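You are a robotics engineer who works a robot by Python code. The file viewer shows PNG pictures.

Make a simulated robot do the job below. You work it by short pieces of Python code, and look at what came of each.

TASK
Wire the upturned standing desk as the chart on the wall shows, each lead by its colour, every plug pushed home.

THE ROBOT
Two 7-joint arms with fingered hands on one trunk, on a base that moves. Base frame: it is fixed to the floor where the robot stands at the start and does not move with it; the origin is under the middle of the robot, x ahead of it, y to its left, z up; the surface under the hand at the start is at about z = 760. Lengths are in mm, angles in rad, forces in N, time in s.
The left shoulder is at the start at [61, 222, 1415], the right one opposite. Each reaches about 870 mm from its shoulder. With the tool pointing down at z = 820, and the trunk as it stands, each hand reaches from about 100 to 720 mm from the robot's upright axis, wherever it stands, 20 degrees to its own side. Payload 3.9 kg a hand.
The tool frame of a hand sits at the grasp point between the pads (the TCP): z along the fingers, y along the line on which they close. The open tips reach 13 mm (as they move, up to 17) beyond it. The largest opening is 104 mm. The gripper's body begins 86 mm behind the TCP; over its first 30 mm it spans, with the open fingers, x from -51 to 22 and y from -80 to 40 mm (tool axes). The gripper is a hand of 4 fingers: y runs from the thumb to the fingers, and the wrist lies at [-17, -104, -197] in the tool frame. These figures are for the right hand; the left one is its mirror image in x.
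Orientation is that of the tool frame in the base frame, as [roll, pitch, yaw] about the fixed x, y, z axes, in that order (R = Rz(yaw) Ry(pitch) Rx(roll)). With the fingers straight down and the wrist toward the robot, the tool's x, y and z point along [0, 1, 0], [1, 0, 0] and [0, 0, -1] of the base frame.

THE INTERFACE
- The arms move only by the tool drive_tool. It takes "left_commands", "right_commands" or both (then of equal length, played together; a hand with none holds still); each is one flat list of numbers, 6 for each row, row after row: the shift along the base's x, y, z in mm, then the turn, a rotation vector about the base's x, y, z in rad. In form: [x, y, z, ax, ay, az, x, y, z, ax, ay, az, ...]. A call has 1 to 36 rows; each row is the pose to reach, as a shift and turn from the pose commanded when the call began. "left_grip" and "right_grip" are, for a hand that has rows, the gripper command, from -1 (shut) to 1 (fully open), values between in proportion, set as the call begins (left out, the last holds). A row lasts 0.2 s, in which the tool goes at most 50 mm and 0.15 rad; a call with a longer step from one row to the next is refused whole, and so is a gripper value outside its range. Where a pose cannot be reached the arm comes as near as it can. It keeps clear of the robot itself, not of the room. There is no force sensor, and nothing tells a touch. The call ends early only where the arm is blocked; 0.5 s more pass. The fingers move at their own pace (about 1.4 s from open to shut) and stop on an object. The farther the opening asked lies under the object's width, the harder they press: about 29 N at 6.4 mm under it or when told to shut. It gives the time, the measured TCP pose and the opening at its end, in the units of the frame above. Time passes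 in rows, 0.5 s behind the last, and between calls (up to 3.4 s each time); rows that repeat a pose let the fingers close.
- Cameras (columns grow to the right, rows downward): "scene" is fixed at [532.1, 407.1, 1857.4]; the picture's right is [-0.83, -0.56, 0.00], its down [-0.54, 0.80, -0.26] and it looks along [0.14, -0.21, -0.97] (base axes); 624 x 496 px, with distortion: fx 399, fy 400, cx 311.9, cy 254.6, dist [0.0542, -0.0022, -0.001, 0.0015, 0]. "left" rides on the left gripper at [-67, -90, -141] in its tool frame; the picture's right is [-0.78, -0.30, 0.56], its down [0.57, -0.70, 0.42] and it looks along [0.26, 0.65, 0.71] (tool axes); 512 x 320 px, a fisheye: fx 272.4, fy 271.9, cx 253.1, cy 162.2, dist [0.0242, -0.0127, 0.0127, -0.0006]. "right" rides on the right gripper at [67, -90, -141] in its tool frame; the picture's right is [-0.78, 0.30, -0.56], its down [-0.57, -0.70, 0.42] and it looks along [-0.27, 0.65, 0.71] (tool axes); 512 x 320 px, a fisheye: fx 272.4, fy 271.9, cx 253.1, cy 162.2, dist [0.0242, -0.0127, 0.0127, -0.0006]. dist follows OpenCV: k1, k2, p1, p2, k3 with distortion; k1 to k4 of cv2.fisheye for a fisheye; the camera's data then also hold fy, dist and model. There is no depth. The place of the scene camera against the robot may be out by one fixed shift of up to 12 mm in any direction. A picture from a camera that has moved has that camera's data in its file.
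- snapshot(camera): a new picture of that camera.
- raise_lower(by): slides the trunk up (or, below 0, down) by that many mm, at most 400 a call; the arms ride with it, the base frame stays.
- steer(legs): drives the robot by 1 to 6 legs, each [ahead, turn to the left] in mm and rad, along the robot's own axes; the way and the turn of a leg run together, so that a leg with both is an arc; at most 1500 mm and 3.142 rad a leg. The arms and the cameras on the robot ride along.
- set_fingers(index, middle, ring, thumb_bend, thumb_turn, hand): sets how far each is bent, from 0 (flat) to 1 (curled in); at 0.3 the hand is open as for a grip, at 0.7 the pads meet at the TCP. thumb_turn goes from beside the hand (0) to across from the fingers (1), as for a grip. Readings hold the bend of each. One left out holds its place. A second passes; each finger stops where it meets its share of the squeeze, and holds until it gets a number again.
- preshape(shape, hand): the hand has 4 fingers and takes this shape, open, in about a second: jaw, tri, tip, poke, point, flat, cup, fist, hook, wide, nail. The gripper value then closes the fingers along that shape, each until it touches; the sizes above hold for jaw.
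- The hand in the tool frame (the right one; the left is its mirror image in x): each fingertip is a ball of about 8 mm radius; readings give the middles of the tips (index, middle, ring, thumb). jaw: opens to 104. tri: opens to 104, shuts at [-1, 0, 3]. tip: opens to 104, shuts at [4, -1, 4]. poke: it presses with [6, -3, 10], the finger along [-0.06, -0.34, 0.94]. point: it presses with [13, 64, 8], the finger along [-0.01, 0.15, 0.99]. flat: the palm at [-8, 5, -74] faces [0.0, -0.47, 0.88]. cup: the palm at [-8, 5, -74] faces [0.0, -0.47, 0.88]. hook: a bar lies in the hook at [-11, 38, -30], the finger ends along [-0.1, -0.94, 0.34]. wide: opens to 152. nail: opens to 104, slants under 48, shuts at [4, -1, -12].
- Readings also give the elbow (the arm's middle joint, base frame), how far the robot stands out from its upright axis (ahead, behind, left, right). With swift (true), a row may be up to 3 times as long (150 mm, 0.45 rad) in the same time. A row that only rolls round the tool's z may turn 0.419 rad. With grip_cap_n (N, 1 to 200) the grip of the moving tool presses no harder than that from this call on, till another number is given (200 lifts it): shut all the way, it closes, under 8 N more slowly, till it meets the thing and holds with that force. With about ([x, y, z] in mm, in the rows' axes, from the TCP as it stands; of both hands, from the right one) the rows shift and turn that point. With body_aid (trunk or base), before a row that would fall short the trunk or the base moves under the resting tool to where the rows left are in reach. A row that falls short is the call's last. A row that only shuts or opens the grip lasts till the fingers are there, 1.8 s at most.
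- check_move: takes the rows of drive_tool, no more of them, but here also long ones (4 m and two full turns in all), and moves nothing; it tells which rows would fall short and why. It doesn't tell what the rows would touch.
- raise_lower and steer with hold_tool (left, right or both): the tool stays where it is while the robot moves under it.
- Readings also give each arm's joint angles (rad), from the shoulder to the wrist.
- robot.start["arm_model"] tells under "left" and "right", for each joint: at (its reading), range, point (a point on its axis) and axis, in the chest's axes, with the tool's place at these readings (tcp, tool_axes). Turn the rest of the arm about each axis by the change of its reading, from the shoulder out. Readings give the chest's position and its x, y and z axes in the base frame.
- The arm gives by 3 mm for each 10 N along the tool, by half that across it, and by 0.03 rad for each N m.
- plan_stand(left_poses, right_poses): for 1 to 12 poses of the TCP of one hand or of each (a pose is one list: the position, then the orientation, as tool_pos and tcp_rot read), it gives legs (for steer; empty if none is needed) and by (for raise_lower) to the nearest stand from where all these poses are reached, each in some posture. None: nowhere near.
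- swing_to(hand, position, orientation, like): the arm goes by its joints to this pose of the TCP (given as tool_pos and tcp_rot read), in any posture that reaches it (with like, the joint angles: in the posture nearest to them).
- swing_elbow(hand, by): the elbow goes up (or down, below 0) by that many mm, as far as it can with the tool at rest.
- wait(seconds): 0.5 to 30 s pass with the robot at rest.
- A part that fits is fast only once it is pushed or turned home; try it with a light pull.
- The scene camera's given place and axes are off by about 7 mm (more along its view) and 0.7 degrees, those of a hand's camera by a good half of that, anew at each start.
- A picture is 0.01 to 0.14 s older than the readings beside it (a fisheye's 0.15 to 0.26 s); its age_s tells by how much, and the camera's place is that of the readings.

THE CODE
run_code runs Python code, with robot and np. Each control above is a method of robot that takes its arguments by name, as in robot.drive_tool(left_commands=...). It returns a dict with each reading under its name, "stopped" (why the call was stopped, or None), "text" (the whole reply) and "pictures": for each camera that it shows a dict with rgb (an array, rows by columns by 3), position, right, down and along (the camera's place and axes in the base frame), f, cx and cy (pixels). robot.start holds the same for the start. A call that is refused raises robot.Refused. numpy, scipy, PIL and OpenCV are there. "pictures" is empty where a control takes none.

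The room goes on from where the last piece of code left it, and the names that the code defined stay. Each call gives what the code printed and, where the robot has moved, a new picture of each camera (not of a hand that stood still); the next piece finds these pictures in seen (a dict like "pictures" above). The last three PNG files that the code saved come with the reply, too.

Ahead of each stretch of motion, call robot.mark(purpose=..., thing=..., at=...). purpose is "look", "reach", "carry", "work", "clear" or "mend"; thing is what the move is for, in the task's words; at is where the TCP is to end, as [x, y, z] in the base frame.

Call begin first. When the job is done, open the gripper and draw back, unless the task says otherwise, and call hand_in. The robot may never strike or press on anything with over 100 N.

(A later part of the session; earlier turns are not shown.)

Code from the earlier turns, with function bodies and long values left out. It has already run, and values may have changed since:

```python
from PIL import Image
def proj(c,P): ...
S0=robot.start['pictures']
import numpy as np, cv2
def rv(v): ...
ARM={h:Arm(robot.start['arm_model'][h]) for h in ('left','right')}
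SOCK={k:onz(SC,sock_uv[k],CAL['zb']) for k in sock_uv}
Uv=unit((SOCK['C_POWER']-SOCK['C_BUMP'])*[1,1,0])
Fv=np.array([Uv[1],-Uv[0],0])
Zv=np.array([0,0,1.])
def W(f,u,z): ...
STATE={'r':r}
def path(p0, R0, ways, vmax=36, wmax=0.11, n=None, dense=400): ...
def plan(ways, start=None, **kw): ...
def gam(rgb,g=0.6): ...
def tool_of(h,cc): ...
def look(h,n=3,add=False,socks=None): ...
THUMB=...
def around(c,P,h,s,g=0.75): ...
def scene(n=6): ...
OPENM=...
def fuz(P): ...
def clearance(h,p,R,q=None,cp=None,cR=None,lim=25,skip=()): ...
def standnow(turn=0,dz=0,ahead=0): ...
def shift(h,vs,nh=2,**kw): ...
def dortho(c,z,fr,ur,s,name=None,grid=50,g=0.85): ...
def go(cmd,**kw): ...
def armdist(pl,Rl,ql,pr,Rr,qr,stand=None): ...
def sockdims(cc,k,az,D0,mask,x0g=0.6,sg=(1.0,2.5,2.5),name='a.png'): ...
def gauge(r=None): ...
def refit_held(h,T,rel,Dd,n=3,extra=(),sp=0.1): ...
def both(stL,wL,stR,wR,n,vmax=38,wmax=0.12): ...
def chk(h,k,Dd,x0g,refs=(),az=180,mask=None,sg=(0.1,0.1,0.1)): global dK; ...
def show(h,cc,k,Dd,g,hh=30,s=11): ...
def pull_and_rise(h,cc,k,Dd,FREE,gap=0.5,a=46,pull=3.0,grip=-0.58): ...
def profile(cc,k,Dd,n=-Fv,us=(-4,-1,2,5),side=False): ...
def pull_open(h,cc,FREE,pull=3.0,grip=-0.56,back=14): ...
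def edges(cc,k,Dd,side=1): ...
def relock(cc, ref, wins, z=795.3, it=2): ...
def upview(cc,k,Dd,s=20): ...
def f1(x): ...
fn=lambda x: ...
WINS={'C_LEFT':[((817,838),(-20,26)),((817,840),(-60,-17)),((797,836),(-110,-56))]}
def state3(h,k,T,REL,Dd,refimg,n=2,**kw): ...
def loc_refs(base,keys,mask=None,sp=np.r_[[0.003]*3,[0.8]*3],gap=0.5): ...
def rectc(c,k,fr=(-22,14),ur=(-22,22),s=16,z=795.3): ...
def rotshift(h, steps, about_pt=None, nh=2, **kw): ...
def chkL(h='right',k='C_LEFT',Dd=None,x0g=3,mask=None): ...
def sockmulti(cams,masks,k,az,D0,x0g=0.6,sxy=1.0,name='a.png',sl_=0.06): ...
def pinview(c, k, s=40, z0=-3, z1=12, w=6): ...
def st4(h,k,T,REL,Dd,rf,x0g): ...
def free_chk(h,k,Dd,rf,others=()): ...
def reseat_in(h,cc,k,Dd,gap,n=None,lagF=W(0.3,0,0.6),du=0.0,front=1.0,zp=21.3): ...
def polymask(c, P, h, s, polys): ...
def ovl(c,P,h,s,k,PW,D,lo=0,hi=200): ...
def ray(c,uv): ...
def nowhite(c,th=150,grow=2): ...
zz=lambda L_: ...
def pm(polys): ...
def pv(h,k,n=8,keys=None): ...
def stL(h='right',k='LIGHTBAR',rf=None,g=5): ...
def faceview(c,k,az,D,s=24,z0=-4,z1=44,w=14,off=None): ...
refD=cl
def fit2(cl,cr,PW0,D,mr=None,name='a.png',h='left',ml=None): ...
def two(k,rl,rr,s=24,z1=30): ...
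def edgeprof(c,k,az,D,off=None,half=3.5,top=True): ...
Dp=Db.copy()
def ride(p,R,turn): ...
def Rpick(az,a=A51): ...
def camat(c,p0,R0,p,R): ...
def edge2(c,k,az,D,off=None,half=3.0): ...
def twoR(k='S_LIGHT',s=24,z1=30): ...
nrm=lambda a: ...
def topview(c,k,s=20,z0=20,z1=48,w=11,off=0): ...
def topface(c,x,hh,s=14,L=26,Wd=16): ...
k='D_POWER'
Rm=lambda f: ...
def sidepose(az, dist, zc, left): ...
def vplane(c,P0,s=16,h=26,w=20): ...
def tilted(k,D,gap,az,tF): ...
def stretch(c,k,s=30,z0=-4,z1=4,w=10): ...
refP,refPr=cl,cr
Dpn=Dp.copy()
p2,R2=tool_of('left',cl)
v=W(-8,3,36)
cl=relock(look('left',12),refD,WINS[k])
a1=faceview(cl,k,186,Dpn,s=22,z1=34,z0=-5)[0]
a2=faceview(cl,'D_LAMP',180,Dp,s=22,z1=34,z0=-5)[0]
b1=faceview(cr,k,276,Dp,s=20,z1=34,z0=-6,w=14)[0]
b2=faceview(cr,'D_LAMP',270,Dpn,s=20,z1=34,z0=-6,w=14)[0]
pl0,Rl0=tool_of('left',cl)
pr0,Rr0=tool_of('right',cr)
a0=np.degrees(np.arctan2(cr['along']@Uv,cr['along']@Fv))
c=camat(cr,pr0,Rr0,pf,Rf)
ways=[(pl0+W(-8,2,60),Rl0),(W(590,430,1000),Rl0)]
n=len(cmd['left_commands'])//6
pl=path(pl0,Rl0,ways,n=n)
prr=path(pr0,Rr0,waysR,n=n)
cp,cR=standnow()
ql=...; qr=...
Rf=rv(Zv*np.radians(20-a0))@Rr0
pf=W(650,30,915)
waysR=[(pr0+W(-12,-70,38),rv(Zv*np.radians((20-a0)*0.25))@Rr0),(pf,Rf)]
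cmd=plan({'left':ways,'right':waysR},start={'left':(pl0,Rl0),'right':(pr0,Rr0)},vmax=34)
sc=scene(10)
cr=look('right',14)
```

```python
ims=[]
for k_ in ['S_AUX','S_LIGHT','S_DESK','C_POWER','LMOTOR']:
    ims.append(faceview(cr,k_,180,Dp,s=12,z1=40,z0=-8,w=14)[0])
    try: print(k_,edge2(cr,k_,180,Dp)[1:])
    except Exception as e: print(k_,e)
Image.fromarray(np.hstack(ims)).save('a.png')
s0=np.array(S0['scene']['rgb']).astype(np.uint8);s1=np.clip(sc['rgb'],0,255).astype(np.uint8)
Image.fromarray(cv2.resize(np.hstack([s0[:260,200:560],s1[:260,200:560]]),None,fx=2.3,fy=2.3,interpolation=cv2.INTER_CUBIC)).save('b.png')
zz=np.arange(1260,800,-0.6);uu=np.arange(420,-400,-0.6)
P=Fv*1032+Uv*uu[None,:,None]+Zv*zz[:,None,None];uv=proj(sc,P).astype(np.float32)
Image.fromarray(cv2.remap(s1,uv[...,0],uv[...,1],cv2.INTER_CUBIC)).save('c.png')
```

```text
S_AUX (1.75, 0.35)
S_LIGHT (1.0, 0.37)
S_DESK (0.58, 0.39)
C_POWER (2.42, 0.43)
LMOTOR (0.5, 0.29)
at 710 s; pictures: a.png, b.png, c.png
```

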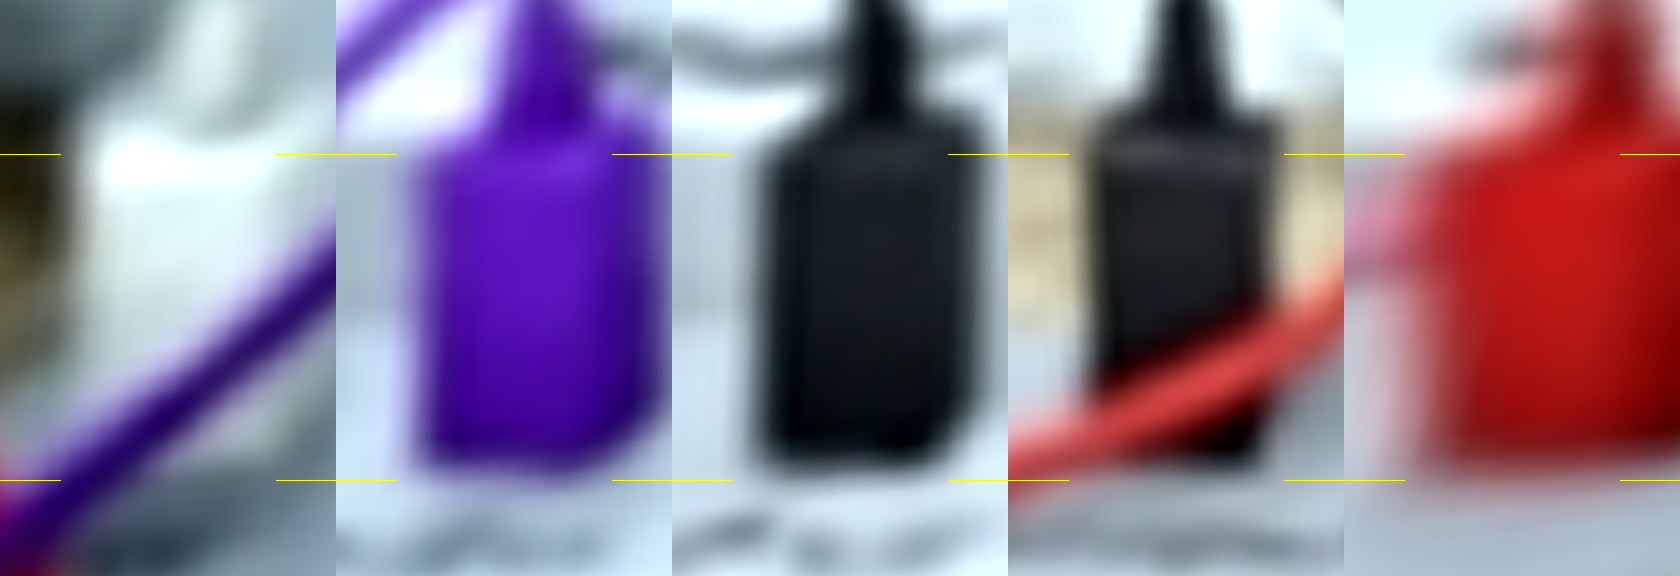

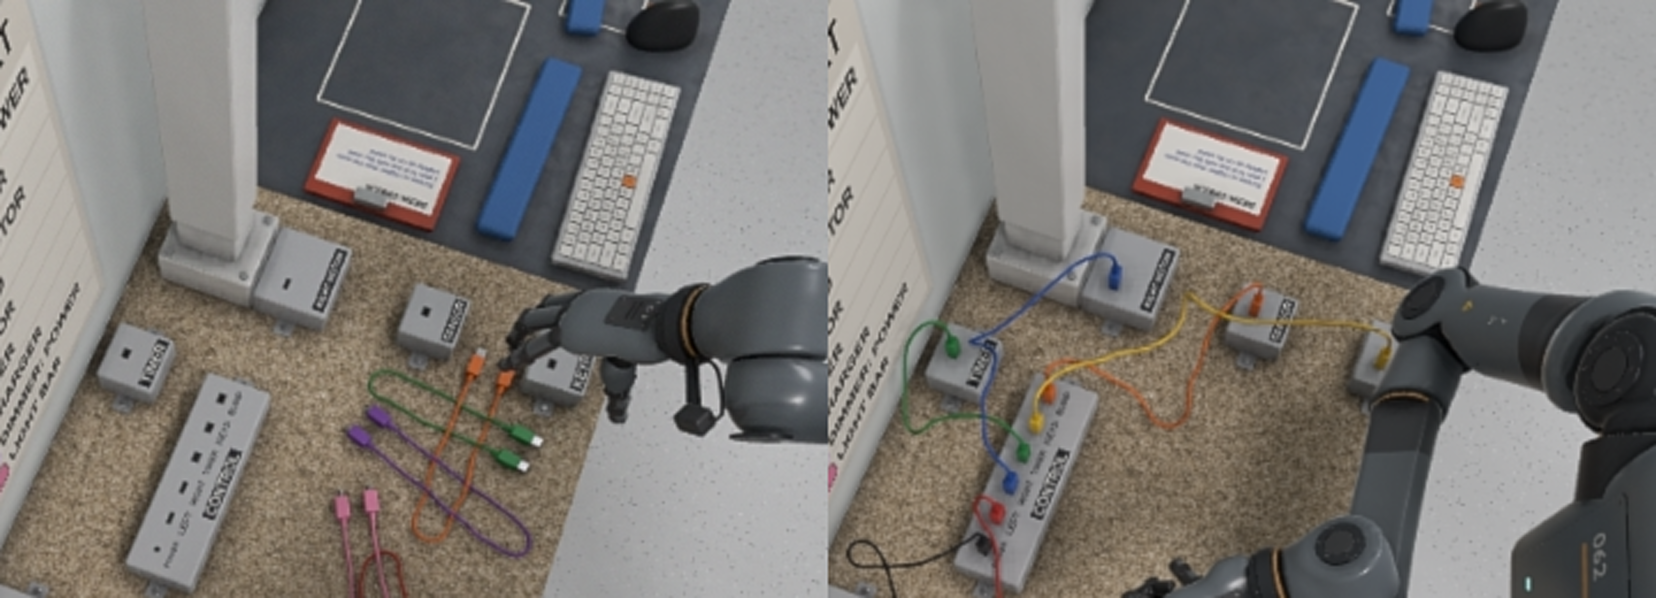

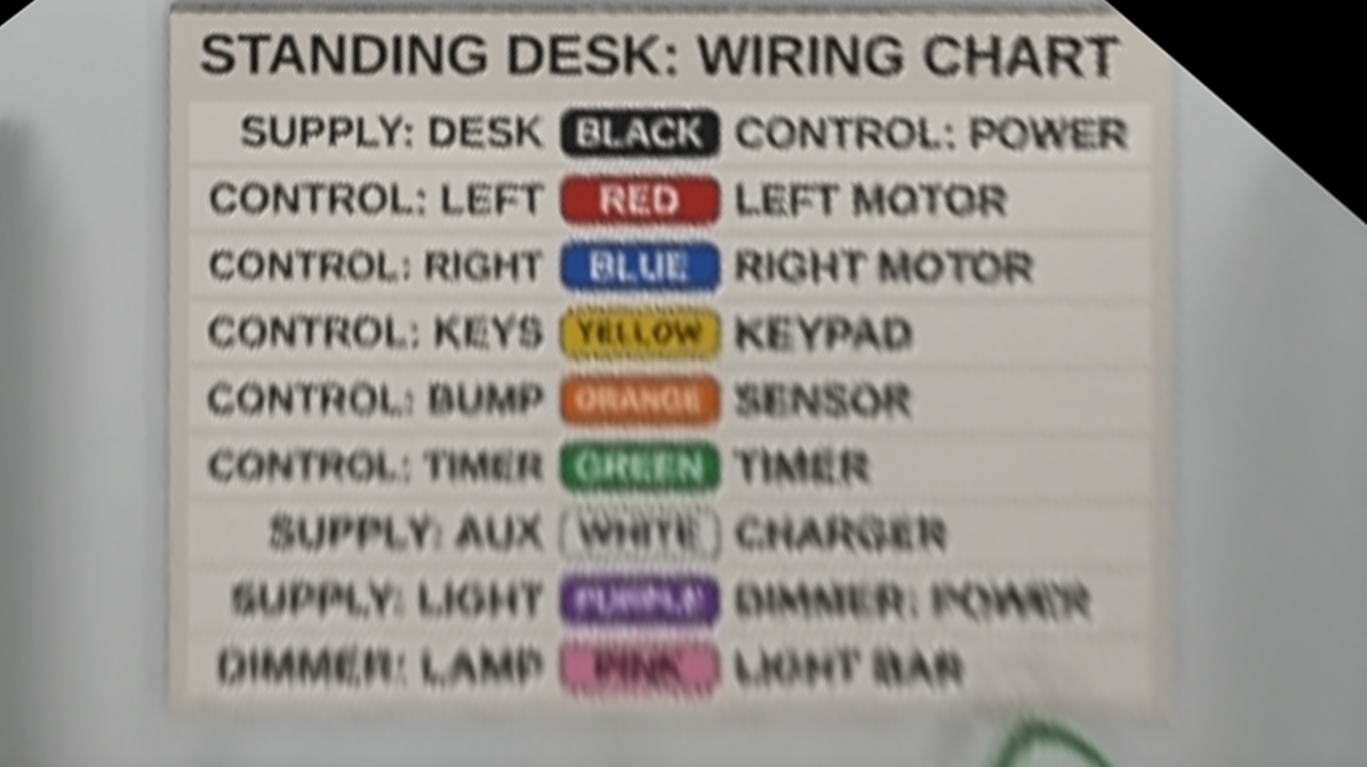

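```python
print({k_:v for k_,v in WINS.items() if k_ in('C_POWER','S_DESK','C_LEFT','S_LIGHT')})
cr=look('right',24);cl=look('left',24)
rgb=cr['rgb'].astype(float);redm=cv2.dilate(((rgb[...,0]-rgb[...,1])>22).astype(np.uint8),np.ones((3,3),np.uint8))>0
print(type(THUMB['left']),THUMB['left'].dtype,THUMB['left'].mean())
for k_,wins in [('C_POWER',[((792,812),(-130,-90)),((815,835),(-60,-20))]),('S_DESK',[((792,812),(165,200)),((815,835),(150,180))])]:
    c2=relock(cr,sc,wins)
    globals()['c_'+k_]=c2
ims=[faceview(c_C_POWER,'C_POWER',az,Dp,s=18,z1=40,z0=-8,w=14,off=0)[0] for az in (175,)]+[faceview(c_S_DESK,'S_DESK',198,Dp,s=18,z1=40,z0=-8,w=14,off=0)[0]]
Image.fromarray(np.hstack(ims)).save('b.png')
Image.fromarray(np.hstack([around(cl,SOCK['C_POWER']+Zv*12,22,18),around(cr,SOCK['C_POWER']+Zv*12,22,18)])).save('c.png')
```

```text
{'C_LEFT': [((817, 838), (-20, 26)), ((817, 840), (-60, -17)), ((797, 836), (-110, -56))], 'C_POWER': [((817, 838), (-20, 30)), ((817, 840), (-60, -17)), ((797, 836), (-110, -56))], 'S_LIGHT': [((820, 838), (188, 230)), ((795, 817), (186, 232))]}
right matches 202 med 0.09 d [ 0.0012  0.0003  0.0011 -0.2534 -0.9863  0.0718]
left matches 214 med 0.08 d [-0.0017  0.0047 -0.0017  1.6069  2.3735 -0.7438]
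<class 'numpy.ndarray'> bool 0.960064697265625
  win 3.15 3.15 0.0
  win -0.55 0.02 0.64
  win -0.75 -0.15 0.77
  win -2.12 0.25 0.69
at 710 s; pictures: b.png, c.png
```

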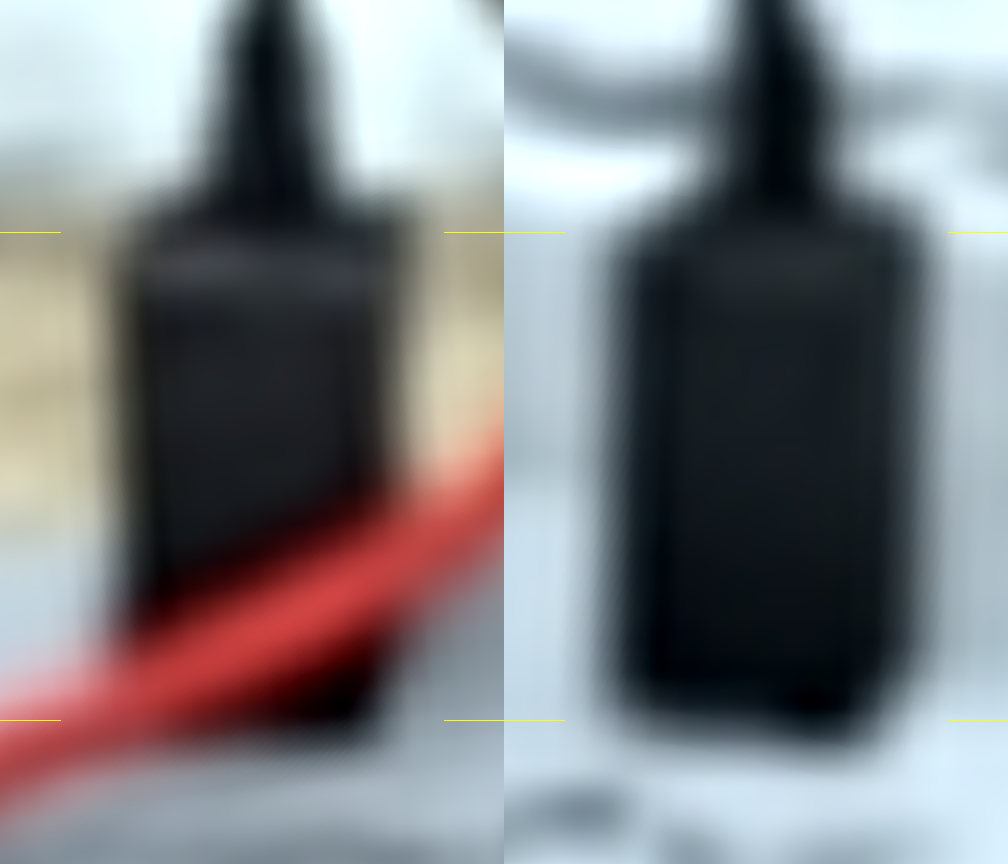

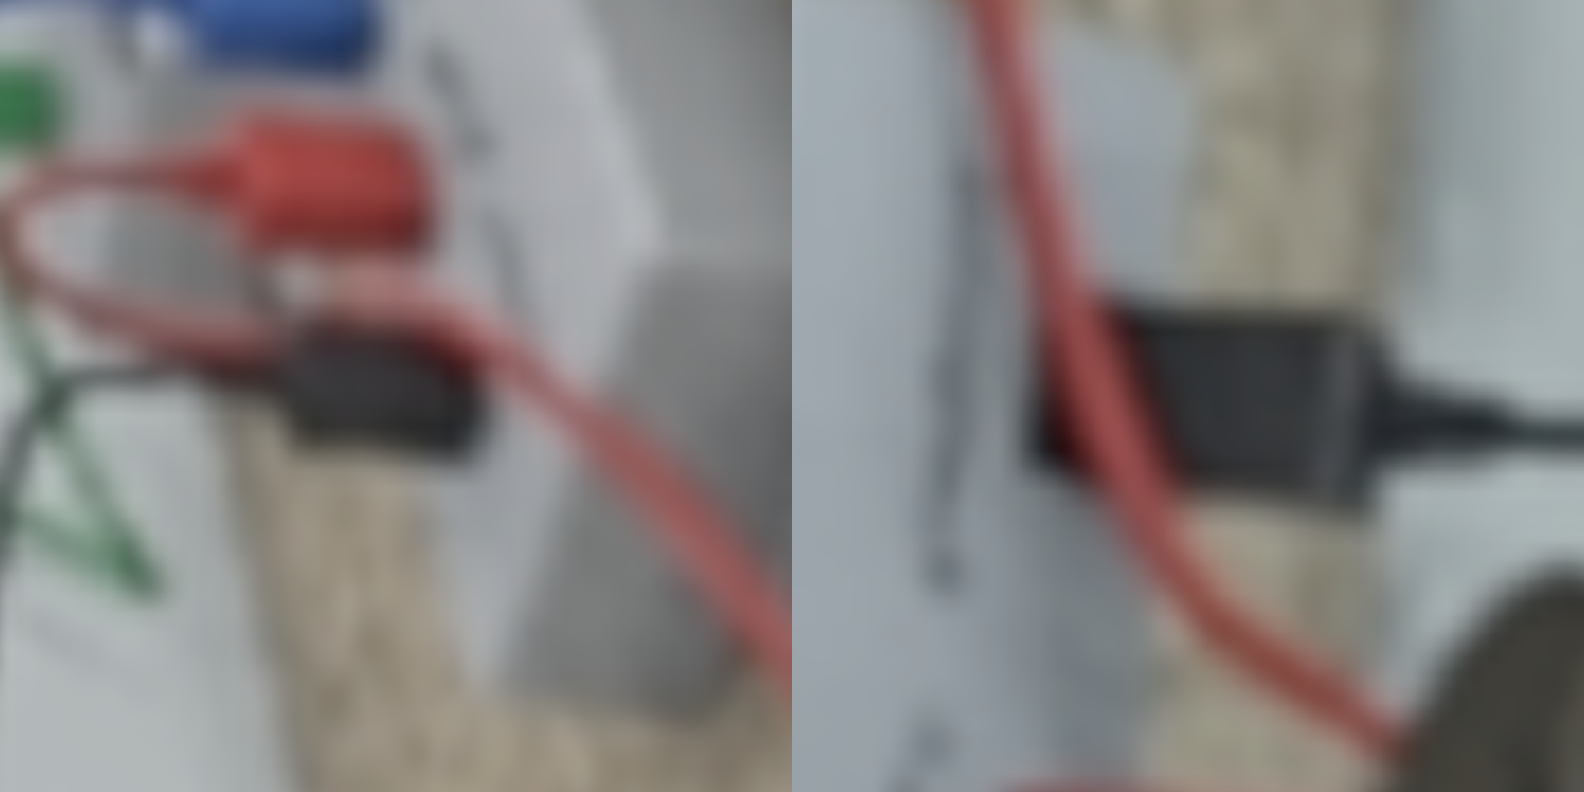

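Request:
hand_in()

```text
Handed in.
```

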